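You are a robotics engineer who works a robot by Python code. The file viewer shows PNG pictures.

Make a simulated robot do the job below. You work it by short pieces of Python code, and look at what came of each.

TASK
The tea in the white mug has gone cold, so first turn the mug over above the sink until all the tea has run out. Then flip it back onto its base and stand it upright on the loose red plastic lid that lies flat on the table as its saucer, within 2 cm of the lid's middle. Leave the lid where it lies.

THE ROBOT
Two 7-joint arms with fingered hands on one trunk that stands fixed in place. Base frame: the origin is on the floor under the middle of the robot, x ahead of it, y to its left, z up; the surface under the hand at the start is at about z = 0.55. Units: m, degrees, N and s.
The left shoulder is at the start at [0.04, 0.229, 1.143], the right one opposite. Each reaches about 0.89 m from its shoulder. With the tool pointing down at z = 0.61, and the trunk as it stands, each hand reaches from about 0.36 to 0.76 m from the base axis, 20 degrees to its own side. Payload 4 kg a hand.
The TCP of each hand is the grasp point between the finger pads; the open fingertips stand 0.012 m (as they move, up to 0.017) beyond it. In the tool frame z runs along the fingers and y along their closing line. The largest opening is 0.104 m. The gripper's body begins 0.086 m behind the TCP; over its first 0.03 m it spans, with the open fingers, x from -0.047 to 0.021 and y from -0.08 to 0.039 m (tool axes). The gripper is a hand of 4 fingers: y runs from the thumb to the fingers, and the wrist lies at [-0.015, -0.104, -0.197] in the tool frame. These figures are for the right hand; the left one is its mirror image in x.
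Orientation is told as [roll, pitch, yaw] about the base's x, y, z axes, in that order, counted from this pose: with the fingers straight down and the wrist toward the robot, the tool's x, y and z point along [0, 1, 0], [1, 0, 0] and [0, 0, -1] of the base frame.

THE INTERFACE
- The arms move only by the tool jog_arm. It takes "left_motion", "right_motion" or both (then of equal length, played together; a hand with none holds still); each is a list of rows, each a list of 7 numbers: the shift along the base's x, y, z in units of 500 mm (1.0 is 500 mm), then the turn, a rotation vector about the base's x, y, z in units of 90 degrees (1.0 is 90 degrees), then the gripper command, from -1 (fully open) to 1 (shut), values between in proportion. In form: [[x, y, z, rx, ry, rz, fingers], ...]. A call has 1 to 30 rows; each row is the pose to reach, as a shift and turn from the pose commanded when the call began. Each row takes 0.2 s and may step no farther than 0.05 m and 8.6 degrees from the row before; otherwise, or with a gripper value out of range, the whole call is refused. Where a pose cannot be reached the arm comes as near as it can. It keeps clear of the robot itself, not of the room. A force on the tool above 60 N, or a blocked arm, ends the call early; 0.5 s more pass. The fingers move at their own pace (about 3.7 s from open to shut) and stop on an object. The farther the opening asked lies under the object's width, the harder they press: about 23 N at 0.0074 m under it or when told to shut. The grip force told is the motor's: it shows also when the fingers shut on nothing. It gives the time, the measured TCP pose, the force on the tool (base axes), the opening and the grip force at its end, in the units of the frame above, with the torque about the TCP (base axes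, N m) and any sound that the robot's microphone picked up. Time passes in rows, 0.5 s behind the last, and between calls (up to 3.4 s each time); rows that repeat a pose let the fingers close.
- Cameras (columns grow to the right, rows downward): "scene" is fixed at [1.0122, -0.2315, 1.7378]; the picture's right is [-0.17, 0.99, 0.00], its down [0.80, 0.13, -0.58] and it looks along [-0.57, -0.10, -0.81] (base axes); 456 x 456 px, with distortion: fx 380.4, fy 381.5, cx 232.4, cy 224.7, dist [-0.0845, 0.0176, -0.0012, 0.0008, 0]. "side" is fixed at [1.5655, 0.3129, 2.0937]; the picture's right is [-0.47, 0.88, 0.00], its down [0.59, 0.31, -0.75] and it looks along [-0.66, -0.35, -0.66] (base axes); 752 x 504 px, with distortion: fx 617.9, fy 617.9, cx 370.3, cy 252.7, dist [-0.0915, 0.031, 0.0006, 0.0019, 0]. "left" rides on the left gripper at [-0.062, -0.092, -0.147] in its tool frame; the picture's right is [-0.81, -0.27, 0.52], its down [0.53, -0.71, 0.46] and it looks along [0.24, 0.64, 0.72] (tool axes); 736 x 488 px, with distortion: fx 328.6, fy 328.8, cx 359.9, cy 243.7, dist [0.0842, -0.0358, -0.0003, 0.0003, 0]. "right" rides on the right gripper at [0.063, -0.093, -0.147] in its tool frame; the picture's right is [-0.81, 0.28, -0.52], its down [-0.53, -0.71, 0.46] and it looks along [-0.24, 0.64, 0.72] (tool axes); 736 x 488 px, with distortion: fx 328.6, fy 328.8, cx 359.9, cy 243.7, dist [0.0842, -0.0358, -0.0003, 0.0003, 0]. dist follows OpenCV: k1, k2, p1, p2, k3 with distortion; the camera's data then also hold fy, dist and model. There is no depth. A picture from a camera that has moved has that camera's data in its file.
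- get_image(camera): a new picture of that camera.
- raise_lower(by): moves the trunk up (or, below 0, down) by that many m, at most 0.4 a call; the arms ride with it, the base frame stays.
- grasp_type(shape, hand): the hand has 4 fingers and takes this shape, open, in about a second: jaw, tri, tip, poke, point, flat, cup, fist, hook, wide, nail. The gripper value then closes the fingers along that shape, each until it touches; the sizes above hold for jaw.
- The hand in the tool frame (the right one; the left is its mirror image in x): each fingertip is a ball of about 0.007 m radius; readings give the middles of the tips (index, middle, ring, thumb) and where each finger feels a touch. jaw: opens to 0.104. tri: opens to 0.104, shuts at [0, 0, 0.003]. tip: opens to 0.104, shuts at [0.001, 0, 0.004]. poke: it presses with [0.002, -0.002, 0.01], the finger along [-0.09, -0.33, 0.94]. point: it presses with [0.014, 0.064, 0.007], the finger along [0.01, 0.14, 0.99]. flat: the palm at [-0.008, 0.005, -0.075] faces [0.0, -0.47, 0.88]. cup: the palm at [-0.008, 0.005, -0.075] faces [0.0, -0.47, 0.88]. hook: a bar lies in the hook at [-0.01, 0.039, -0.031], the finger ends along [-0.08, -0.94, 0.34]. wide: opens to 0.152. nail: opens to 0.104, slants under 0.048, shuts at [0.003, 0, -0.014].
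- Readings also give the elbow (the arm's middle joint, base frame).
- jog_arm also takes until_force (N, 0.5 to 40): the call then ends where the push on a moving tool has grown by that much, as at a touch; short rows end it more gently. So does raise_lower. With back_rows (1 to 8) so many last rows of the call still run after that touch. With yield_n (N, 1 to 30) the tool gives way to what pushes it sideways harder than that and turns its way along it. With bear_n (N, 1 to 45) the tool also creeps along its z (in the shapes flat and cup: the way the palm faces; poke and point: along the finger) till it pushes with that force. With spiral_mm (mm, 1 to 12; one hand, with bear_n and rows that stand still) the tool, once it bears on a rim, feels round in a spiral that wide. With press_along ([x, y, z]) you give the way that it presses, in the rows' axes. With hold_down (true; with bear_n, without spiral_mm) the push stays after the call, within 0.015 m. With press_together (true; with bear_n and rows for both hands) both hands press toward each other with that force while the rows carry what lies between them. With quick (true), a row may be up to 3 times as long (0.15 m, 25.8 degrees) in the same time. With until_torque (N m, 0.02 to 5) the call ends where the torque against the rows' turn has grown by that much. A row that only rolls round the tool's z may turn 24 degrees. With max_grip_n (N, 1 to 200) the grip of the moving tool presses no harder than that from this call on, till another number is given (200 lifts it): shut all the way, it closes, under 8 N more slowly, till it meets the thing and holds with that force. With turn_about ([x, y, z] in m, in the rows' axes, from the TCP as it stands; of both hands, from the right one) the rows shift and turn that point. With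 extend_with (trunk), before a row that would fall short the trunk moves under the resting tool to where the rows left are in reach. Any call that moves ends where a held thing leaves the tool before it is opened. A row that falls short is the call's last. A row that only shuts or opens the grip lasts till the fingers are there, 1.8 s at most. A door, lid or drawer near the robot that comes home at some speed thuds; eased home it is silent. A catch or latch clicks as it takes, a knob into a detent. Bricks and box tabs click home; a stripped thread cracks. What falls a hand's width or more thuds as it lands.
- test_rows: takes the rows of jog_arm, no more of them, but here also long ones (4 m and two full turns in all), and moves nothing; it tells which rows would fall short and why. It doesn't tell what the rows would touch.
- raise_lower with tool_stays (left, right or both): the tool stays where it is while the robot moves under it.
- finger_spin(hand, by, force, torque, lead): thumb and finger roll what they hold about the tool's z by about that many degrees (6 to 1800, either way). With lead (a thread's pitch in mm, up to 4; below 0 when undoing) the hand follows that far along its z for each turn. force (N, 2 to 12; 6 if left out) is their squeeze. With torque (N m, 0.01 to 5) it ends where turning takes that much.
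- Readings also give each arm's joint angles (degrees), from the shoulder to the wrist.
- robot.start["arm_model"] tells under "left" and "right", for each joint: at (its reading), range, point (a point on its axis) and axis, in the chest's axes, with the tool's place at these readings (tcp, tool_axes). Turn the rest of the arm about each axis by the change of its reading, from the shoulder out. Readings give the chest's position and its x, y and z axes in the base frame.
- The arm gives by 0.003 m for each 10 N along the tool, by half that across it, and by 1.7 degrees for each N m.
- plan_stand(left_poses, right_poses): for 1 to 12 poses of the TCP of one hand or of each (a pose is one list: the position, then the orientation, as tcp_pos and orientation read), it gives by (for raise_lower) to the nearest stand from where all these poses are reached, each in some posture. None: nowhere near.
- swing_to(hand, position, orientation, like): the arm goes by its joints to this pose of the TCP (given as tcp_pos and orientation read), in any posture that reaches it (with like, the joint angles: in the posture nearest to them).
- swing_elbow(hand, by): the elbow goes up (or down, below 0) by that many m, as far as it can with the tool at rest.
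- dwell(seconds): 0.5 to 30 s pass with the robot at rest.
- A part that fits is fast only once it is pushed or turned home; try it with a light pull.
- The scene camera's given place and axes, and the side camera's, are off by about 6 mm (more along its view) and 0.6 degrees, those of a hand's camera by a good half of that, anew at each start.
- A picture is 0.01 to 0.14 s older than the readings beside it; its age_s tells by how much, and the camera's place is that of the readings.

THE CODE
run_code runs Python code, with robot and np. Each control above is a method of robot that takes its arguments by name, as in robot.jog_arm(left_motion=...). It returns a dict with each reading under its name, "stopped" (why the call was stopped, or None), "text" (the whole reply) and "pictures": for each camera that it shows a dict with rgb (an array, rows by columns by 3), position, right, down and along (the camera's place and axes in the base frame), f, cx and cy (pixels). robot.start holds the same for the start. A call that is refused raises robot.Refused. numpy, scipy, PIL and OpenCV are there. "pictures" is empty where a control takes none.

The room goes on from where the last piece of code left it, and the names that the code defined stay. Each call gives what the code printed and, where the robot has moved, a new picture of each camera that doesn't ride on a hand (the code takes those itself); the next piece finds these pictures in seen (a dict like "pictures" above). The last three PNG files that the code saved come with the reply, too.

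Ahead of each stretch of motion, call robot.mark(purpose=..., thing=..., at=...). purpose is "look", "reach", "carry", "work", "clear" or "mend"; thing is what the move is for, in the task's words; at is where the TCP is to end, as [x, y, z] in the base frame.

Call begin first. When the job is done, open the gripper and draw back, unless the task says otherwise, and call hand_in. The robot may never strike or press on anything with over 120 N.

Request:
begin()

```text
The code runs in /workdir/runs/start0.
t: 0.0
left_tcp_pos: [0.5591, -0.0225, 1.166]
left_orientation: [0.0, 0.1, 0.1]
left_force: [-0.7, -0.8, -0.4]
left_wrist_torque: [-0.01, 0.0, 0.0]
left_opening: 0.1036
left_gripper_force: 0.0
left_shape: jaw
left_fingertips: [[-0.0061, 0.0578, 0.0025], [0.0104, 0.0591, 0.0043], [0.0283, 0.0594, -0.0005], [0.0, -0.0591, 0.0027]]
left_joint angles: [95.8, 7.7, -57.5, 88.9, 54.7, -112.8, 64.6]
left_elbow: [0.3825, 0.2499, 1.1927]
right_tcp_pos: [0.3859, -0.3846, 1.1578]
right_orientation: [-0.3, -0.1, 0.1]
right_force: [0.4, -0.8, 0.8]
right_wrist_torque: [-0.02, -0.01, 0.0]
right_opening: 0.1039
right_gripper_force: 0.0
right_shape: jaw
right_fingertips: [[0.0054, 0.0586, 0.0035], [-0.011, 0.0593, 0.0037], [-0.0276, 0.0589, -0.0004], [-0.0005, -0.0586, 0.0013]]
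right_joint angles: [20.8, 96.2, 19.9, 126.0, 96.3, -88.8, 37.8]
right_elbow: [0.0524, -0.5685, 1.1991]
trunk travel left (down, up): [-0.349, 0.158]
chest position: [0.0149, -0.0001, 1.1428]
chest axes: [[0.9999, 0.0, -0.0135], [0.0, 1.0, 0.0], [0.0135, 0.0, 0.9999]]
at 0 s; pictures: scene, side
```

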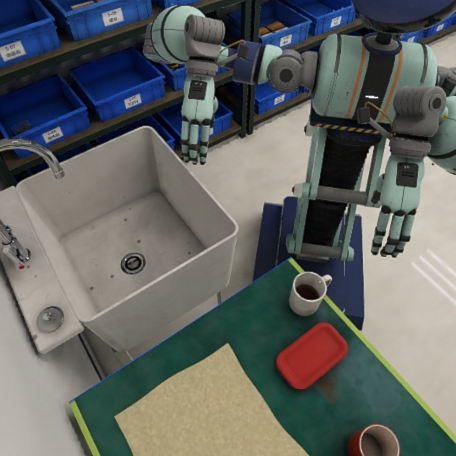

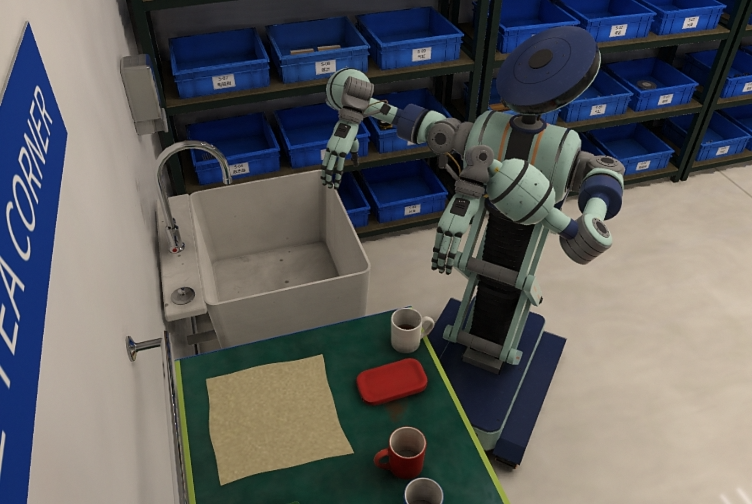

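```python
import cv2, json
from PIL import Image
print(robot.start.keys())
print(json.dumps(robot.start['arm_model'],default=lambda o: np.array(o).tolist()))
P={}
for c in ['scene','side','left','right']:
    r=robot.get_image(camera=c)
    P[c]=r['pictures'][c]
    print(c,{k:v for k,v in P[c].items() if k!='rgb'})
def crop(p,box,s,name):
    im=Image.fromarray(np.array(p['rgb']).astype(np.uint8)).crop(box)
    im=im.resize((int(im.width*s),int(im.height*s)),Image.BICUBIC); im.save(name)
crop(P['scene'],(0,0,456,456),2.5,'a.png')
crop(P['left'],(0,0,736,488),1.5,'b.png')
crop(P['right'],(0,0,736,488),1.5,'c.png')
```

```text
dict_keys(['stopped', 'text', 't', 'left_tcp_pos', 'left_orientation', 'left_force', 'left_wrist_torque', 'left_opening', 'left_gripper_force', 'left_shape', 'left_fingertips', 'left_joint angles', 'left_elbow', 'right_tcp_pos', 'right_orientation', 'right_force', 'right_wrist_torque', 'right_opening', 'right_gripper_force', 'right_shape', 'right_fingertips', 'right_joint angles', 'right_elbow', 'trunk travel left (down, up)', 'chest position', 'chest axes', 'pictures', 'arm_model'])
{"left": {"at": [95.82, 7.7, -57.49, 88.85, 54.7, -112.77, 64.56], "range": [[-66.0, 170.0], [-23.0, 147.0], [-147.0, 147.0], [2.0, 144.0], [-164.0, 164.0], [-115.0, 115.0], [-172.0, 172.0]], "point": [[0.0246, 0.158, 0.0007], [0.0246, 0.2289, 0.0007], [0.1263, 0.2428, 0.0124], [0.3653, 0.2497, 0.0565], [0.4023, 0.1702, 0.1151], [0.4174, -0.0085, 0.2329], [0.4516, -0.0084, 0.1899]], "axis": [[0.0, -1.0, 0.0], [-0.1148, 0.0, 0.9934], [-0.9844, -0.134, -0.1138], [0.1684, -0.5326, -0.8294], [-0.0703, 0.8328, -0.5491], [-0.7052, -0.4308, -0.5631], [-0.6233, -0.0018, 0.782]], "slides": [false, false, false, false, false, false, false], "tcp": [0.5272, -0.0231, 0.0385], "tool_axes":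 [[-0.0022, 1.0, 0.0006], [0.9996, 0.0021, 0.0272], [0.0272, 0.0007, -0.9996]]}, "right": {"at": [20.83, 96.22, 19.91, 126.02, 96.35, -88.84, 37.79], "range": [[-66.0, 170.0], [-23.0, 147.0], [-147.0, 147.0], [2.0, 144.0], [-164.0, 164.0], [-115.0, 115.0], [-172.0, 172.0]], "point": [[0.0246, -0.1579, 0.0007], [0.0246, -0.2289, 0.0007], [0.0205, -0.3316, 0.0111], [0.0336, -0.5702, 0.0555], [0.1096, -0.532, 0.1178], [0.2447, -0.4001, 0.2198], [0.279, -0.4003, 0.1768]], "axis": [[0.0, -1.0, 0.0], [-0.9297, 0.0, -0.3682], [-0.0399, -0.9941, 0.1008], [-0.6608, 0.102, 0.7436], [0.6296, 0.6145, 0.4753], [0.4791, -0.7887, 0.3852], [0.6242, -0.0025, -0.7813]], "slides": [false, false, false, false, false, false, false], "tcp": [0.3547, -0.3858, 0.0255], "tool_axes": [[-0.0005, 1.0, -0.0035], [0.9996, 0.0006, 0.0283], [0.0283, -0.0035, -0.9996]]}}
scene {'position': array([ 1.0122, -0.2315,  1.7378]), 'right': array([-0.1653,  0.9862,  0.    ]), 'down': array([ 0.8029,  0.1346, -0.5807]), 'along': array([-0.5727, -0.096 , -0.8141]), 'f': 380.4, 'cx': 232.4, 'cy': 224.7, 'fy': 381.5, 'dist': array([-0.0845,  0.0176, -0.0012,  0.0008,  0.    ]), 'model': 'radial', 'age_s': 0.043}
side {'position': array([1.5655, 0.3129, 2.0937]), 'right': array([-0.4676,  0.8839,  0.    ]), 'down': array([ 0.5878,  0.3109, -0.7469]), 'along': array([-0.6602, -0.3493, -0.6649]), 'f': 617.9, 'cx': 370.3, 'cy': 252.7, 'fy': 617.9, 'dist': array([-0.0915,  0.031 ,  0.0006,  0.0019,  0.    ]), 'model': 'radial', 'age_s': 0.029}
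left {'position': array([ 0.4669, -0.0853,  1.3153]), 'right': array([-0.2742, -0.8102, -0.5181]), 'down': array([-0.7146,  0.5322, -0.454 ]), 'along': array([ 0.6435,  0.2457, -0.7248]), 'f': 328.6, 'cx': 359.9, 'cy': 243.7, 'fy': 328.8, 'dist': array([ 0.0842, -0.0358, -0.0003,  0.0003,  0.    ]), 'model': 'radial', 'age_s': 0.031}
right {'position': array([ 0.2935, -0.3225,  1.3047]), 'right': array([ 0.2756, -0.8083,  0.5204]), 'down': array([-0.7117, -0.5354, -0.4547]), 'along': array([ 0.6462, -0.2451, -0.7228]), 'f': 328.6, 'cx': 359.9, 'cy': 243.7, 'fy': 328.8, 'dist': array([ 0.0842, -0.0358, -0.0003,  0.0003,  0.    ]), 'model': 'radial', 'age_s': 0.023}
at 0 s; pictures: a.png, b.png, c.png
```

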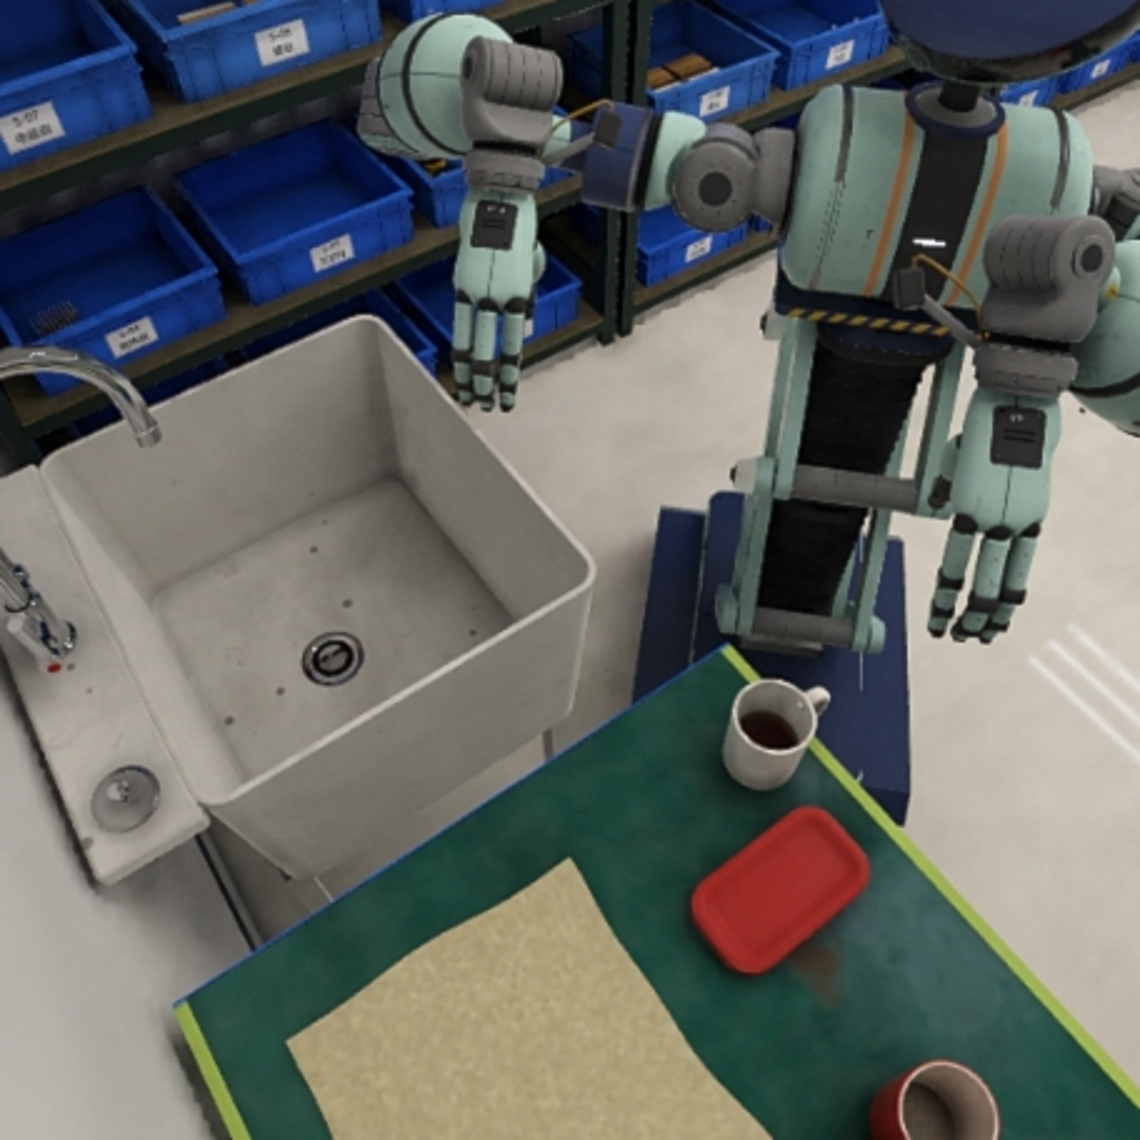

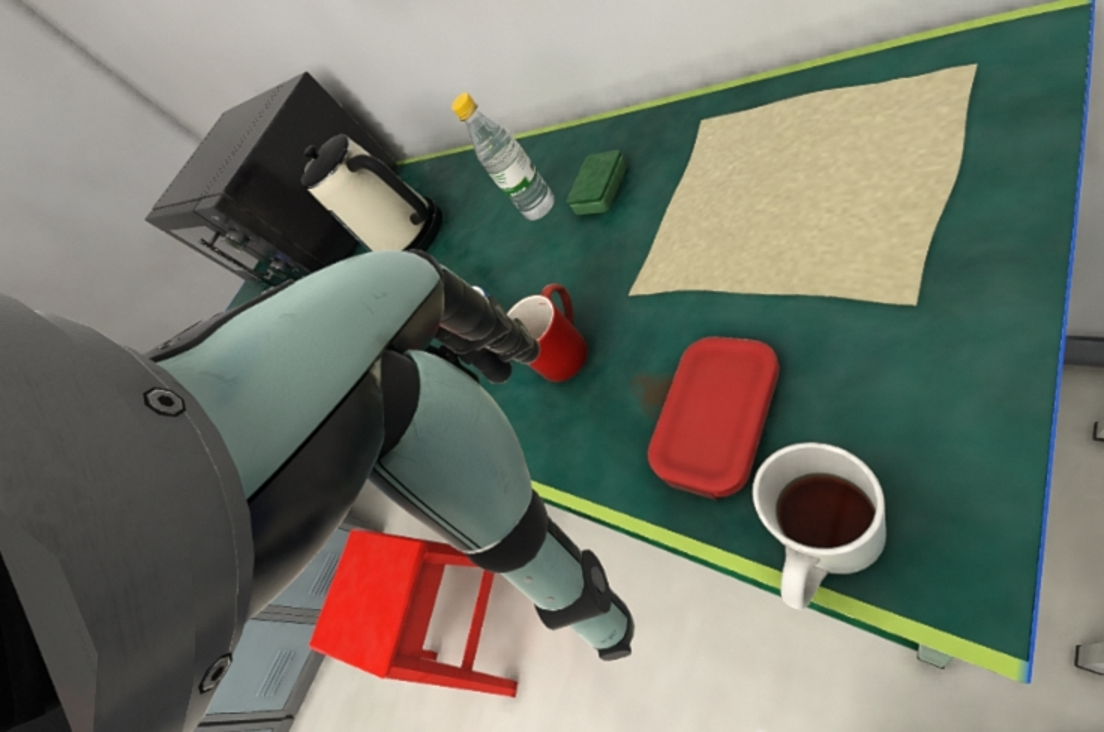

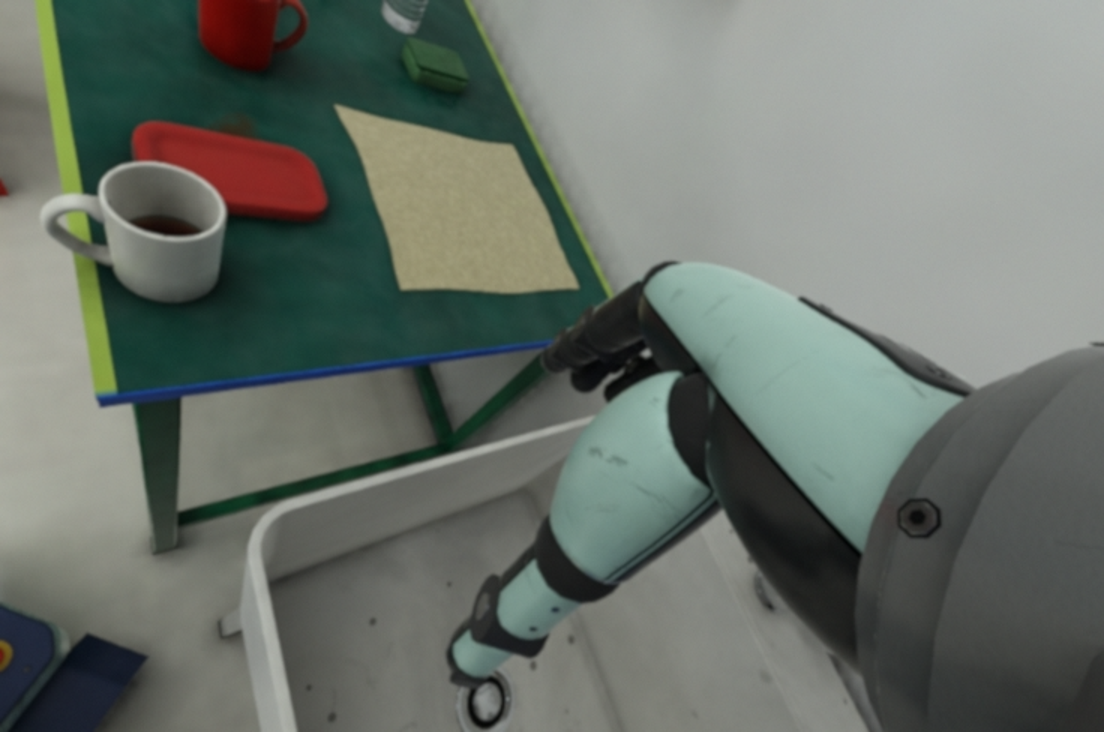

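```python
np.set_printoptions(precision=4,suppress=True,linewidth=160)
def K(p): return np.array([[p['f'],0,p['cx']],[0,p.get('fy',p['f']),p['cy']],[0,0,1.]])
def Rc(p): return np.array([p['right'],p['down'],p['along']],float)
def ray(p,uv):
    n=cv2.undistortPointsIter(np.array([[uv]],float),K(p),np.array(p['dist'],float),None,None,(3,100,1e-9))[0,0]
    d=Rc(p).T@np.array([n[0],n[1],1]); return np.array(p['position'],float),d/np.linalg.norm(d)
def proj(p,X):
    X=np.atleast_2d(np.array(X,float)); Xc=(X-p['position'])@Rc(p).T
    return cv2.projectPoints(Xc,np.zeros(3),np.zeros(3),K(p),np.array(p['dist'],float))[0][:,0]
def onz(p,uv,z):
    o,d=ray(p,uv); return o+d*(z-o[2])/d[2]
def tri(obs):
    A=np.zeros((3,3));b=np.zeros(3)
    for p,uv in obs:
        o,d=ray(p,uv);M=np.eye(3)-np.outer(d,d);A+=M;b+=M@o
    X=np.linalg.solve(A,b)
    return X,[np.round(proj(p,X)[0]-uv,1).tolist() for p,uv in obs]
S,D,L,R=P['scene'],P['side'],P['left'],P['right']
f=lambda u,v,s:((u+.5)/s-.5,(v+.5)/s-.5)
print('table corner',tri([(S,f(727,645,2.5)),(L,f(1030,681,1.5)),(R,f(99,397,1.5))]))
print('cloth1',tri([(S,f(570,858,2.5)),(L,f(917,304,1.5)),(R,f(400,290,1.5)),(D,(322,354))]))
print('cloth2',tri([(S,f(287,1042,2.5)),(L,f(977,65,1.5)),(R,f(579,288,1.5)),(D,(207,378))]))
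print('cloth3',tri([(L,f(629,295,1.5)),(R,f(334,104,1.5)),(D,(353,454))]))
print('drain',tri([(S,f(333,658,2.5)),(R,f(485,703,1.5))]))
print('sinkcorner',tri([(S,f(591,575,2.5)),(R,f(265,515,1.5)),(D,(368,268))]))
print('sinkcorner2',tri([(S,f(368,317,2.5)),(D,(328,168))]))
print('sinkcorner3',tri([(S,f(208,804,2.5)),(D,(209,305))]))
print('sinkcorner4',tri([(S,f(42,463,2.5)),(D,(192,193))]))
print('spout',tri([(S,f(149,440,2.5)),(D,(227,182))]))
crop(S,(260,245,370,400),7,'a.png')
crop(L,(420,210,620,420),5,'b.png')
crop(R,(10,60,240,220),5,'c.png')
```

```text
table corner (array([ 0.4465, -0.1543,  0.8112]), [[2.0, 0.5], [5.3, 2.4], [4.6, 0.1]])
cloth1 (array([ 0.7136, -0.2857,  0.8138]), [[3.1, -0.3], [4.2, 1.3], [2.5, -0.7], [-1.3, 0.9]])
cloth2 (array([ 0.9235, -0.5048,  0.8159]), [[4.4, -0.9], [4.4, -1.2], [1.3, -0.8], [-2.2, 1.3]])
cloth3 (array([ 0.9282, -0.0696,  0.8139]), [[0.7, 0.6], [0.3, -0.8], [-0.0, 0.2]])
drain (array([ 0.3958, -0.6965,  0.5327]), [[1.8, 0.9], [3.1, 1.6]])
sinkcorner (array([ 0.4056, -0.3134,  0.8588]), [[3.2, -0.6], [4.3, 2.0], [-1.5, 0.4]])
sinkcorner2 (array([-0.0746, -0.7429,  0.781 ]), [[1.2, -2.4], [-1.8, 2.0]])
sinkcorner3 (array([ 0.7287, -0.6523,  0.8363]), [[2.9, -1.1], [-2.7, 0.0]])
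sinkcorner4 (array([ 0.3471, -1.0334,  0.8509]), [[2.6, -0.3], [-2.2, -0.4]])
spout (array([ 0.4375, -0.7719,  1.0355]), [[1.6, -0.7], [-1.5, 0.2]])
at 0 s; pictures: a.png, b.png, c.png
```

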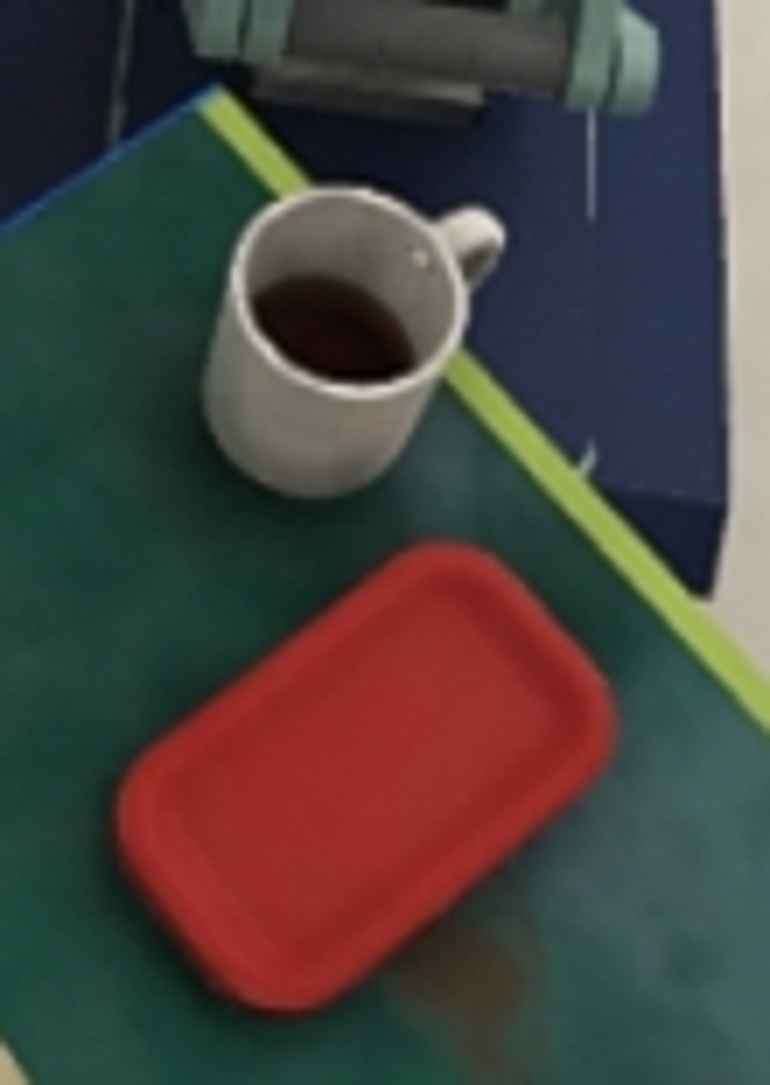

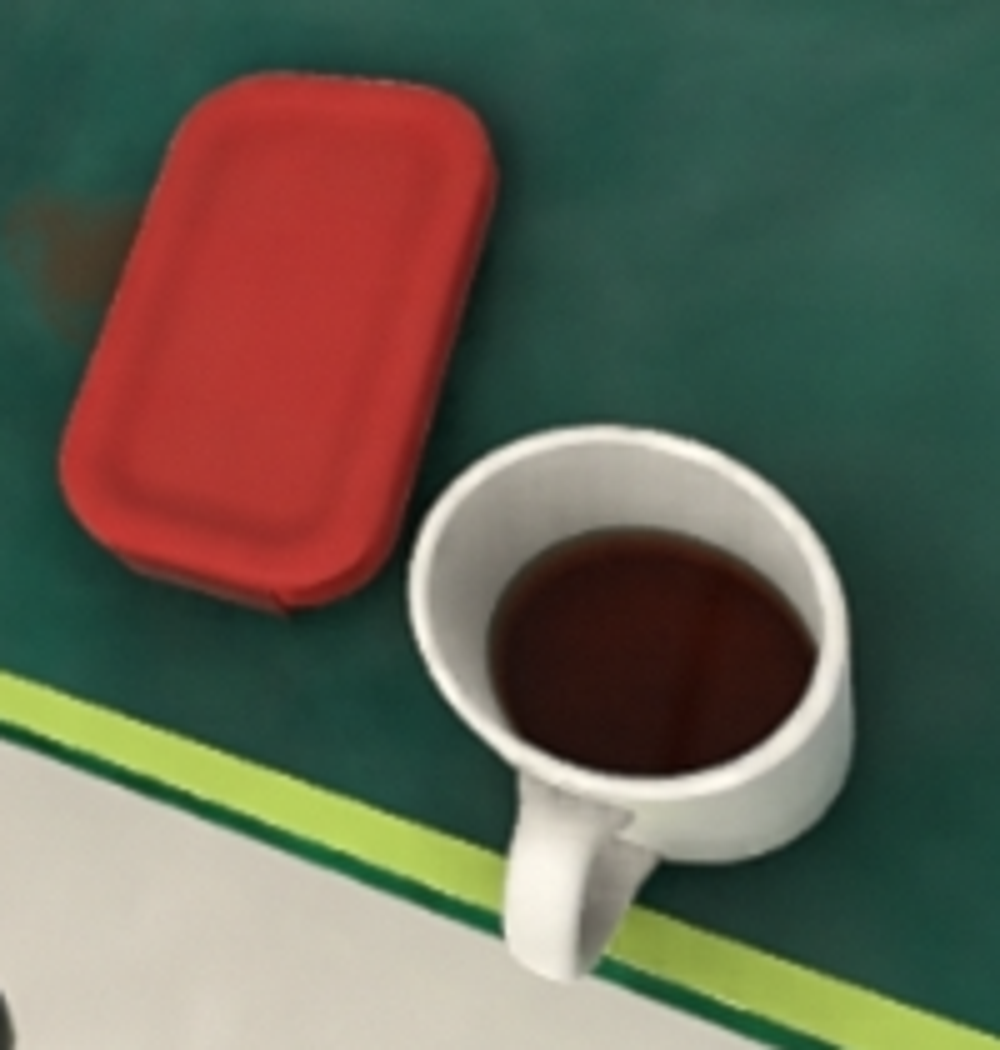

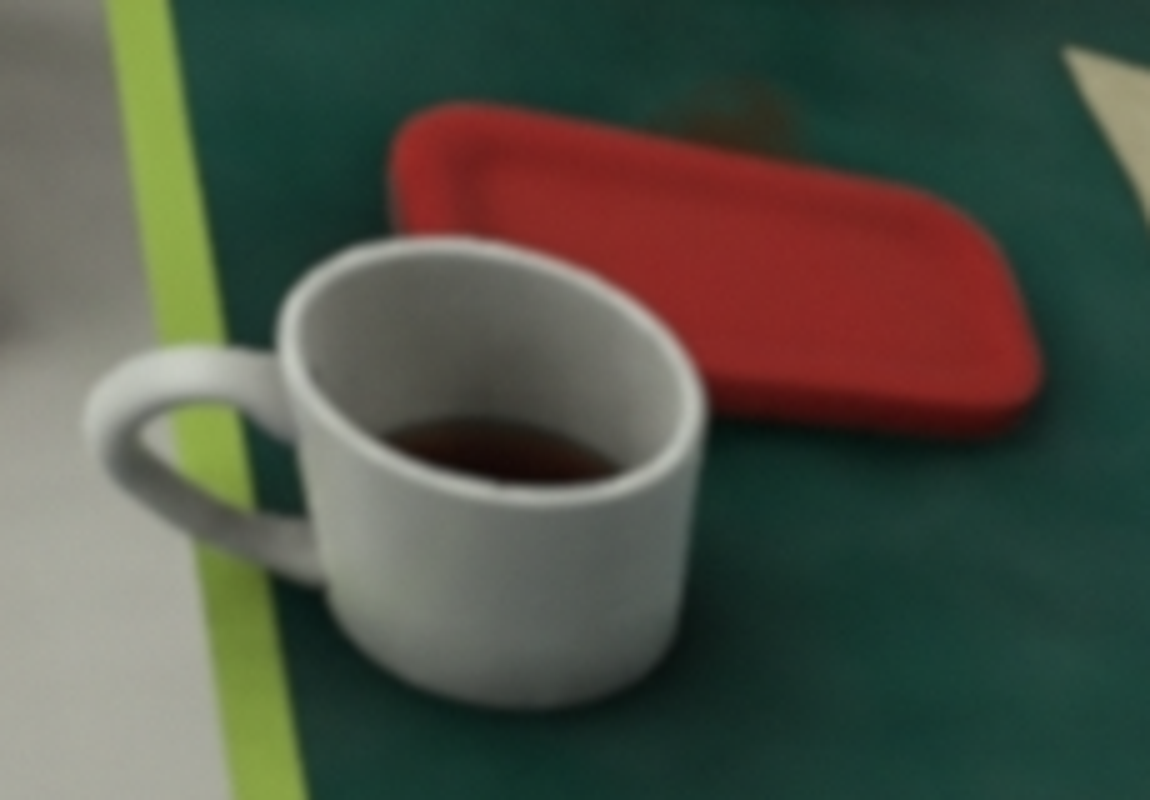

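```python
from scipy.spatial.transform import Rotation as Rot
from PIL import ImageDraw
R0=np.array([[0,1,0],[1,0,0],[0,0,-1.]]).T
def Rtool(o): return Rot.from_euler('xyz',o,degrees=True).as_matrix()@R0
def ori(Rm): return Rot.from_matrix(Rm@R0.T).as_euler('xyz',degrees=True)
st=robot.start
tips={h:np.array(st[h+'_tcp_pos'])+np.array(st[h+'_fingertips'])@Rtool(st[h+'_orientation']).T for h in ['left','right']}
def tile(p,c,half=20,s=8,marks=[]):
    x0,y0=int(round(c[0]))-half,int(round(c[1]))-half
    im=Image.fromarray(np.array(p['rgb']).astype(np.uint8)).crop((x0,y0,x0+2*half,y0+2*half)).resize((2*half*s,2*half*s),Image.BICUBIC)
    d=ImageDraw.Draw(im)
    for m in marks:
        u,v=(m[0]+.5-x0)*s,(m[1]+.5-y0)*s
        d.ellipse((u-2,v-2,u+2,v+2),fill=(255,0,255))
    d.text((2,2),f'{x0},{y0}',fill=(255,255,0))
    return im
def sheet(ts,n,name):
    w,h=ts[0].size; m=(len(ts)+n-1)//n
    im=Image.new('RGB',(w*n,h*m))
    for i,t in enumerate(ts): im.paste(t,((i%n)*w,(i//n)*h))
    im.save(name)
ts=[]
for p in (S,D):
    for h in tips:
        uv=proj(p,tips[h]); ts.append(tile(p,uv.mean(0),30,8,uv))
sheet(ts,2,'a.png')
ts=[]
for h in tips:
    uv=proj(P[h],tips[h]); ts.append(tile(P[h],uv[0],40,6,uv)); ts.append(tile(P[h],uv[3],40,6,uv))
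sheet(ts,2,'b.png')
crop(D,(150,130,480,504),3,'c.png')
```

```text
at 0 s; pictures: a.png, b.png, c.png
```

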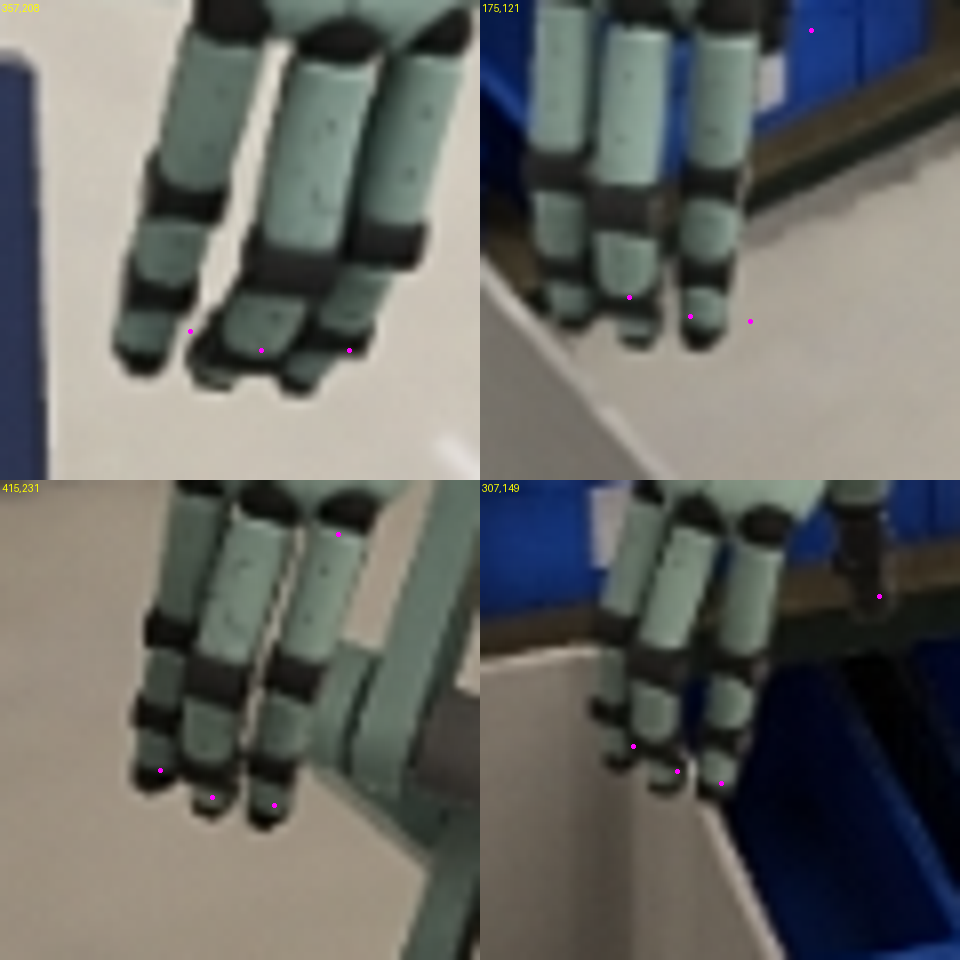

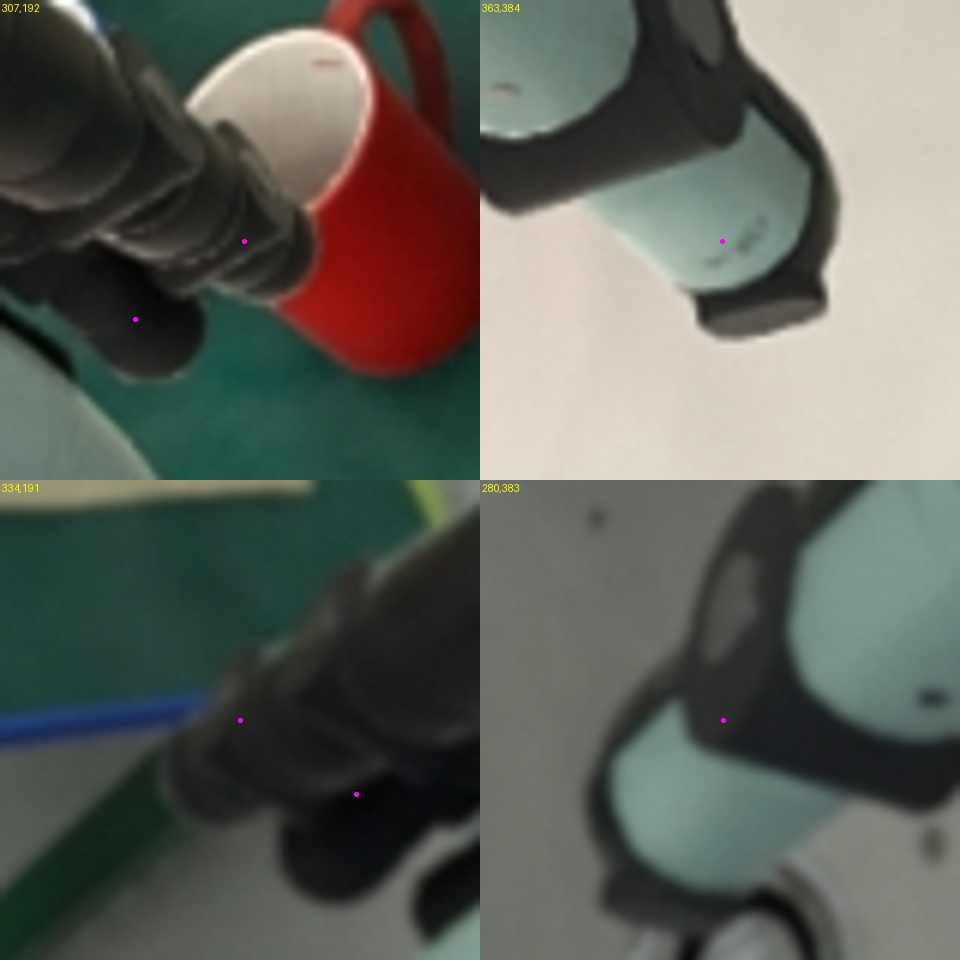

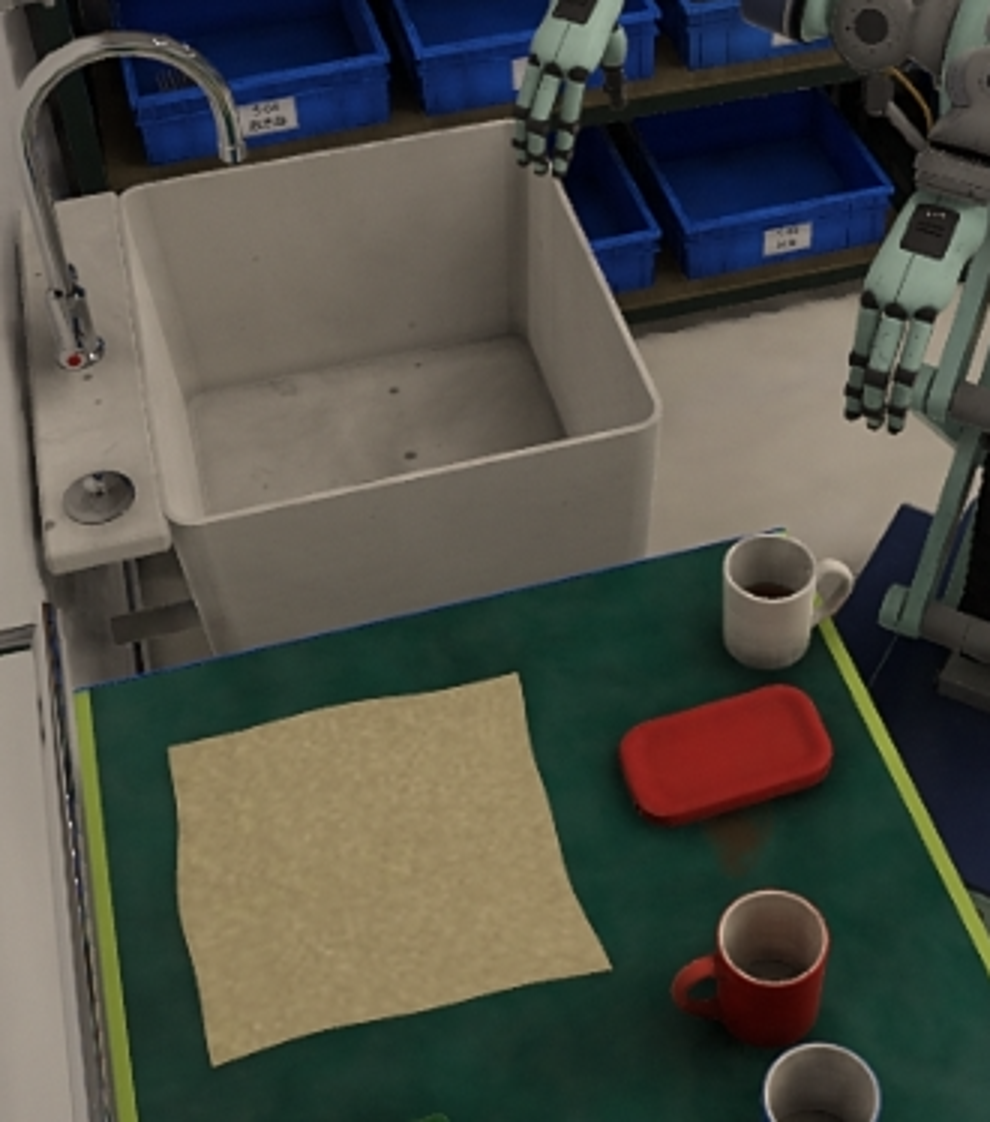

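```python
from scipy.optimize import least_squares
def g(o,s): return lambda u,v:((u+.5)/s-.5+o[0],(v+.5)/s-.5+o[1])
gS=g((260,245),7);gL=g((420,210),5);gR=g((10,60),5);gD=g((150,130),3)
pts={
 'tc':[('scene',gS(220,84)),('left',f(1031,682,1.5)),('right',f(98,396,1.5)),('side',gD(783,527))],
 'tc2':[('scene',f(173,1005,2.5)),('side',gD(75,690))],
 'c1':[('scene',f(570,857,2.5)),('left',f(917,305,1.5)),('right',f(400,290,1.5)),('side',gD(518,672))],
 'c2':[('scene',f(286,1042,2.5)),('left',f(977,64,1.5)),('right',f(580,288,1.5)),('side',gD(168,748))],
 'c3':[('left',f(628,295,1.5)),('right',gR(1061,45)),('side',gD(612,968))],
}
rim={'scene':[gS(*q) for q in [(335,189),(400,206),(448,250),(465,305),(440,362),(365,392),(290,369),(245,320),(237,270),(270,210)]],
'left':[gL(*q) for q in [(610,433),(700,452),(780,505),(828,590),(832,670),(790,742),(720,780),(640,790),(560,773),(480,712),(428,635),(419,570),(450,500),(520,450)]],
'right':[gR(*q) for q in [(440,243),(540,260),(630,308),(685,370),(694,420),(650,475),(550,496),(450,482),(360,438),(303,380),(290,320),(340,262)]],
'side':[gD(*q) for q in [(768,535),(802,544),(816,568),(800,593),(770,600),(738,590),(725,566),(738,543)]]}
fix=[('scene',tips['left'][0],proj(S,tips['left'][0])[0]+[-5.9,2.0]),('scene',tips['right'][0],proj(S,tips['right'][0])[0]+[-5.9,.7]),
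('side',tips['left'][0],proj(D,tips['left'][0])[0]+[-.9,.4]),('side',tips['right'][0],proj(D,tips['right'][0])[0]+[-.9,.2])]
cams=['scene','side','left','right']
def adj(p,x):
    q=dict(p);Rm=Rc(p);U,_,Vt=np.linalg.svd(Rm);Rm=U@Vt
    q['position']=np.array(p['position'])+Rm.T@x[:3]
    Rn=Rot.from_rotvec(x[3:]).as_matrix()@Rm
    q['right'],q['down'],q['along']=Rn;return q
names=list(pts)
def res(x):
    C={c:adj(P[c],x[6*i:6*i+6]) for i,c in enumerate(cams)};r=[]
    for i,c in enumerate(cams):
        k=1 if i<2 else .55
        r+=list(x[6*i:6*i+3]/(np.array([.004,.004,.007])*k))+list(x[6*i+3:6*i+6]/(np.radians(.45)*k))
    zt=x[24];m=x[25:29]
    for j,n in enumerate(names):
        X=np.r_[x[29+2*j:31+2*j],zt+(.002 if n[0]=='c' else 0)]
        for c,uv in pts[n]: r+=list((proj(C[c],X)[0]-uv)/.7)
    for c in rim:
        for uv in rim[c]:
            X=onz(C[c],uv,m[2]);r.append((np.linalg.norm(X[:2]-m[:2])-m[3])/(.0012 if c in('left','right') else .002))
    for c,X,uv in fix: r+=list((proj(C[c],X)[0]-uv)/.7)
    return np.array(r)
x0=np.r_[np.zeros(24),.812,.56,-.1,.9,.04,np.concatenate([onz(P[pts[n][0][0]],pts[n][0][1],.812)[:2] for n in names])]
sol=least_squares(res,x0);x=sol.x;cov=np.linalg.inv(sol.jac.T@sol.jac)
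print(sol.cost,x[:24].reshape(4,6),x[24:29],np.sqrt(np.diag(cov))[24:29],x[29:].reshape(-1,2));print(np.round(sol.fun,1))
CX={c:x[6*i:6*i+6] for i,c in enumerate(cams)};C={c:adj(P[c],CX[c]) for c in cams};zt=x[24];mug=x[25:29]
print('handle',tri([(C['scene'],gS(487,222)),(C['left'],gL(540,940)),(C['right'],gR(95,410)),(C['side'],gD(849,575))]))
for z in (.83,.84,.85,.86):
    print(z,[onz(C['scene'],f(*q,2.5),z)[:2] for q in [(591,575),(368,317),(208,804),(42,463)]],[onz(C['side'],gD(*q),z)[:2] for q in [(657,415),(178,522),(124,192)]],onz(C['right'],f(265,515,1.5),z))
def circ(c,r,z,n=60):
    a=np.linspace(0,2*np.pi,n);return np.c_[c[0]+r*np.cos(a),c[1]+r*np.sin(a),np.full(n,z)]
sheet([tile(C[c],proj(C[c],[mug[0],mug[1],.86])[0],h,480//(2*h),proj(C[c],np.r_[circ(mug,mug[3]+.002,mug[2]),circ(mug,mug[3]+.002,zt)])) for c,h in zip(cams,[30,30,80,80])],2,'a.png')
```

```text
14.3175416158212 [[ 0.0063 -0.0026  0.0042  0.0005 -0.0066  0.0007]
 [ 0.001  -0.0006  0.0008  0.     -0.0007 -0.0025]
 [-0.001   0.003  -0.0065 -0.0023  0.0009 -0.0023]
 [ 0.0013 -0.0021 -0.0039 -0.0035 -0.0002 -0.0009]] [ 0.819   0.5742 -0.1049  0.9133  0.0381] [0.0026 0.0014 0.0011 0.0021 0.0003] [[ 0.4438 -0.1494]
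 [ 0.9107 -0.6141]
 [ 0.7103 -0.2808]
 [ 0.9214 -0.5008]
 [ 0.9252 -0.0674]]
[ 1.6 -0.6  0.6  0.1 -0.8  0.1  0.2 -0.1  0.1  0.  -0.1 -0.3 -0.4  1.4 -1.7 -0.5  0.2 -0.5  0.6 -1.  -1.  -0.8 -0.1 -0.2 -1.3  0.7 -0.7  0.1 -0.2  1.2 -0.1
  0.1  0.1 -0.  -0.1  0.   0.2 -0.7 -0.   0.   0.5 -0.9 -0.1 -0.5  0.2  0.1  0.1 -0.5 -0.6 -0.1 -0.1 -0.3 -0.4 -0.3  0.2  0.5  0.5 -0.   0.3  0.2  0.4  0.7
  0.3 -0.  -0.2  0.4  0.4  0.5  0.   0.  -0.1 -0.7 -0.4 -0.2 -0.4 -0.3  0.1 -1.   0.   0.6  0.3 -0.1 -0.1 -0.2 -0.9 -0.4  0.3  0.6  0.2  0.2 -0.3 -0.2  0.1
  0.2 -0.3  0.6  0.5 -0.1 -0.4  0.2  0.3  0.4  0.8 -0.8  0.5 -0.1  0.2 -0.4 -0.1  0.1]
handle (array([ 0.5263, -0.0516,  0.8852]), [[0.5, 0.7], [0.7, 2.7], [1.8, -0.2], [-0.4, -0.4]])
0.83 [array([ 0.3846, -0.3121]), array([-0.0084, -0.7009]), array([ 0.7249, -0.6479]), array([ 0.33  , -1.0418])] [array([ 0.3722, -0.3216]), array([ 0.7138, -0.6535]), array([ 0.3253, -1.0474])] [ 0.4149 -0.3053  0.83  ]
0.84 [array([ 0.3915, -0.3111]), array([ 0.0028, -0.6957]), array([ 0.728 , -0.6432]), array([ 0.3374, -1.0328])] [array([ 0.3816, -0.3165]), array([ 0.7205, -0.6459]), array([ 0.3351, -1.0366])] [ 0.4124 -0.3056  0.84  ]
0.85 [array([ 0.3984, -0.3102]), array([ 0.014 , -0.6904]), array([ 0.7311, -0.6386]), array([ 0.3449, -1.0238])] [array([ 0.3911, -0.3115]), array([ 0.7272, -0.6382]), array([ 0.3449, -1.0258])] [ 0.4098 -0.3059  0.85  ]
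0.86 [array([ 0.4052, -0.3092]), array([ 0.0252, -0.6852]), array([ 0.7342, -0.6339]), array([ 0.3524, -1.0148])] [array([ 0.4005, -0.3065]), array([ 0.734 , -0.6306]), array([ 0.3548, -1.0151])] [ 0.4073 -0.3063  0.86  ]
at 0 s; pictures: a.png
```

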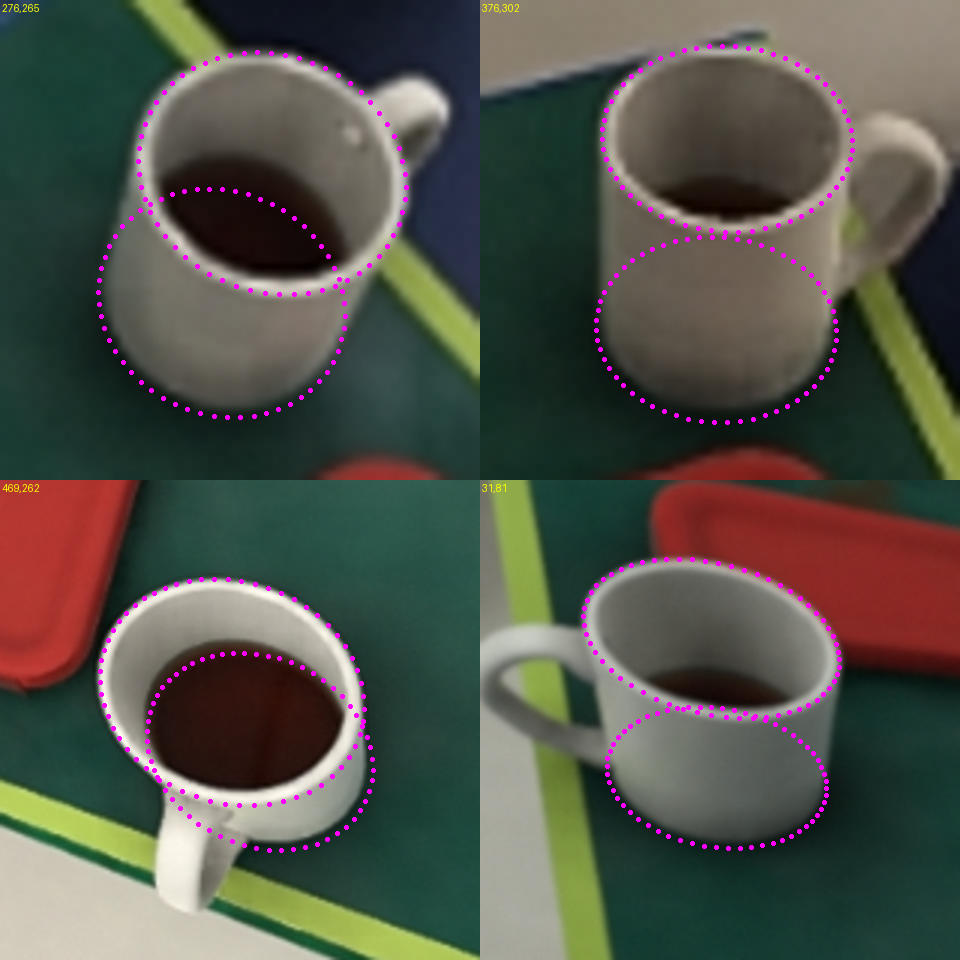

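```python
def redmask(p,seed):
    im=np.array(p['rgb']).astype(float);s=4
    im=cv2.resize(im,None,fx=s,fy=s,interpolation=cv2.INTER_CUBIC)
    v=im[...,0]-im[...,1]
    su=(np.array(seed)*s).astype(int)
    m=(v>0.3*v[su[1],su[0]]).astype(np.uint8)
    n,lab=cv2.connectedComponents(m);m=(lab==lab[su[1],su[0]]).astype(np.uint8)
    c=max(cv2.findContours(m,cv2.RETR_EXTERNAL,cv2.CHAIN_APPROX_NONE)[0],key=len)[:,0]
    return (c+.5)/s-.5
cont={'scene':redmask(S,(312,356)),'side':redmask(D,(392,381)),'left':redmask(L,(476,276))}
def lidpts(x,z):
    cx,cy,th,a,b,r=x[:6];o=[]
    for k,(sx,sy) in enumerate([(1,1),(-1,1),(-1,-1),(1,-1)]):
        for t in np.linspace(0,np.pi/2,10)+k*np.pi/2:o.append([sx*(a-r)+r*np.cos(t),sy*(b-r)+r*np.sin(t)])
    o=np.array(o)@np.array([[np.cos(th),np.sin(th)],[-np.sin(th),np.cos(th)]])+[cx,cy]
    return np.c_[o,np.full(len(o),z)]
dirs=np.array([[np.cos(t),np.sin(t)] for t in np.linspace(0,2*np.pi,48,endpoint=False)])
def rl(x):
    X=np.r_[lidpts(x,zt+.002),lidpts(x,x[6])]
    return np.concatenate([(proj(C[c],X)@dirs.T).max(0)-(cont[c]@dirs.T).max(0) for c in cont])
sl=least_squares(rl,[.7,-.1,-.8,.08,.05,.02,.835]);lid=sl.x;print(lid,np.std(sl.fun))
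for c in cont:
    X=np.array([onz(C[c],uv,.828) for uv in cont[c][::5]]);print(c,cv2.minAreaRect((X[:,:2]*1000).astype(np.float32)))
print('red mug',tri([(C['scene'],f(944,1112,2.5)),(C['side'],gD(773,938))]))
print('spout',tri([(C['scene'],f(149,440,2.5)),(C['side'],gD(233,158))]))
print('tap base',tri([(C['scene'],f(60,637,2.5)),(C['side'],gD(88,350))]))
print('tap top',tri([(C['scene'],f(25,360,2.5)),(C['side'],gD(125,42))]))
print('drain',tri([(C['scene'],f(333,658,2.5)),(C['right'],f(485,703,1.5))]))
for z in (.85,.86,.87,.88):
    print(z,[round(np.linalg.norm(onz(C['left'],gL(*q),z)[:2]-mug[:2]),4) for q in [(630,525),(487,650),(750,565),(540,552)]])
am=st['arm_model']['right'];Q0=np.array(am['at']);AX=np.array(am['axis']);AX/=np.linalg.norm(AX,axis=1)[:,None];PT=np.array(am['point']);LIM=np.array(am['range'])
chest=np.array(st['chest position']);CA=np.array(st['chest axes']).T
def fk(q,ch=None):
    ch=chest if ch is None else ch
    Rm=CA.copy();t=ch.copy();ps=[];ax=[]
    for i in range(7):
        ps.append(Rm@PT[i]+t);ax.append(Rm@AX[i])
        r=Rot.from_rotvec(AX[i]*np.radians(q[i]-Q0[i])).as_matrix()
        t=t+Rm@(PT[i]-r@PT[i]);Rm=Rm@r
    return Rm@np.array(am['tcp'])+t,Rm@np.array(am['tool_axes']).T,np.array(ps),np.array(ax)
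print(fk(Q0))
```

```text
[ 0.7118 -0.077  -0.8001  0.0842  0.0478  0.0301  0.841 ] 0.7150508431095031
scene ((710.2098999023438, -76.15953063964844), (101.88373565673828, 177.84725952148438), 45.605079650878906)
side ((708.3101806640625, -78.11393737792969), (108.82357025146484, 177.16058349609375), 47.9951171875)
left ((715.4671630859375, -76.11265563964844), (104.64524841308594, 174.57412719726562), 44.429100036621094)
red mug (array([0.8949, 0.0481, 0.9073]), [[0.4, -0.5], [-0.5, 0.3]])
spout (array([ 0.4543, -0.744 ,  1.0567]), [[-0.1, 0.1], [0.1, -0.0]])
tap base (array([ 0.5813, -0.8732,  0.8546]), [[0.1, -0.0], [-0.1, -0.0]])
tap top (array([ 0.5249, -0.7695,  1.2198]), [[-4.7, 1.1], [3.5, 0.0]])
drain (array([ 0.3968, -0.6812,  0.5491]), [[0.1, 0.1], [0.2, 0.1]])
0.85 [np.float64(0.0367), np.float64(0.0355), np.float64(0.0353), np.float64(0.0365)]
0.86 [np.float64(0.0336), np.float64(0.0338), np.float64(0.0334), np.float64(0.0334)]
0.87 [np.float64(0.0305), np.float64(0.0322), np.float64(0.0316), np.float64(0.0303)]
0.88 [np.float64(0.0274), np.float64(0.0308), np.float64(0.0299), np.float64(0.0272)]
(array([ 0.3699, -0.3859,  1.1635]), array([[-0.0005,  0.9999,  0.0148],
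       [ 1.    ,  0.0006, -0.0035],
       [-0.0035,  0.0148, -0.9999]]), array([[ 0.0395, -0.158 ,  1.1432],
       [ 0.0395, -0.229 ,  1.1432],
       [ 0.0355, -0.3317,  1.1536],
       [ 0.0492, -0.5703,  1.1978],
       [ 0.1261, -0.5321,  1.2591],
       [ 0.2625, -0.4002,  1.3593],
       [ 0.2963, -0.4004,  1.3158]]), array([[ 0.    , -1.    ,  0.    ],
       [-0.9346,  0.    , -0.3556],
       [-0.0385, -0.9941,  0.1013],
       [-0.6507,  0.102 ,  0.7524],
       [ 0.636 ,  0.6145,  0.4668],
       [ 0.4843, -0.7887,  0.3787],
       [ 0.6136, -0.0025, -0.7896]]))
at 0 s; pictures: none, as the robot has not moved
```

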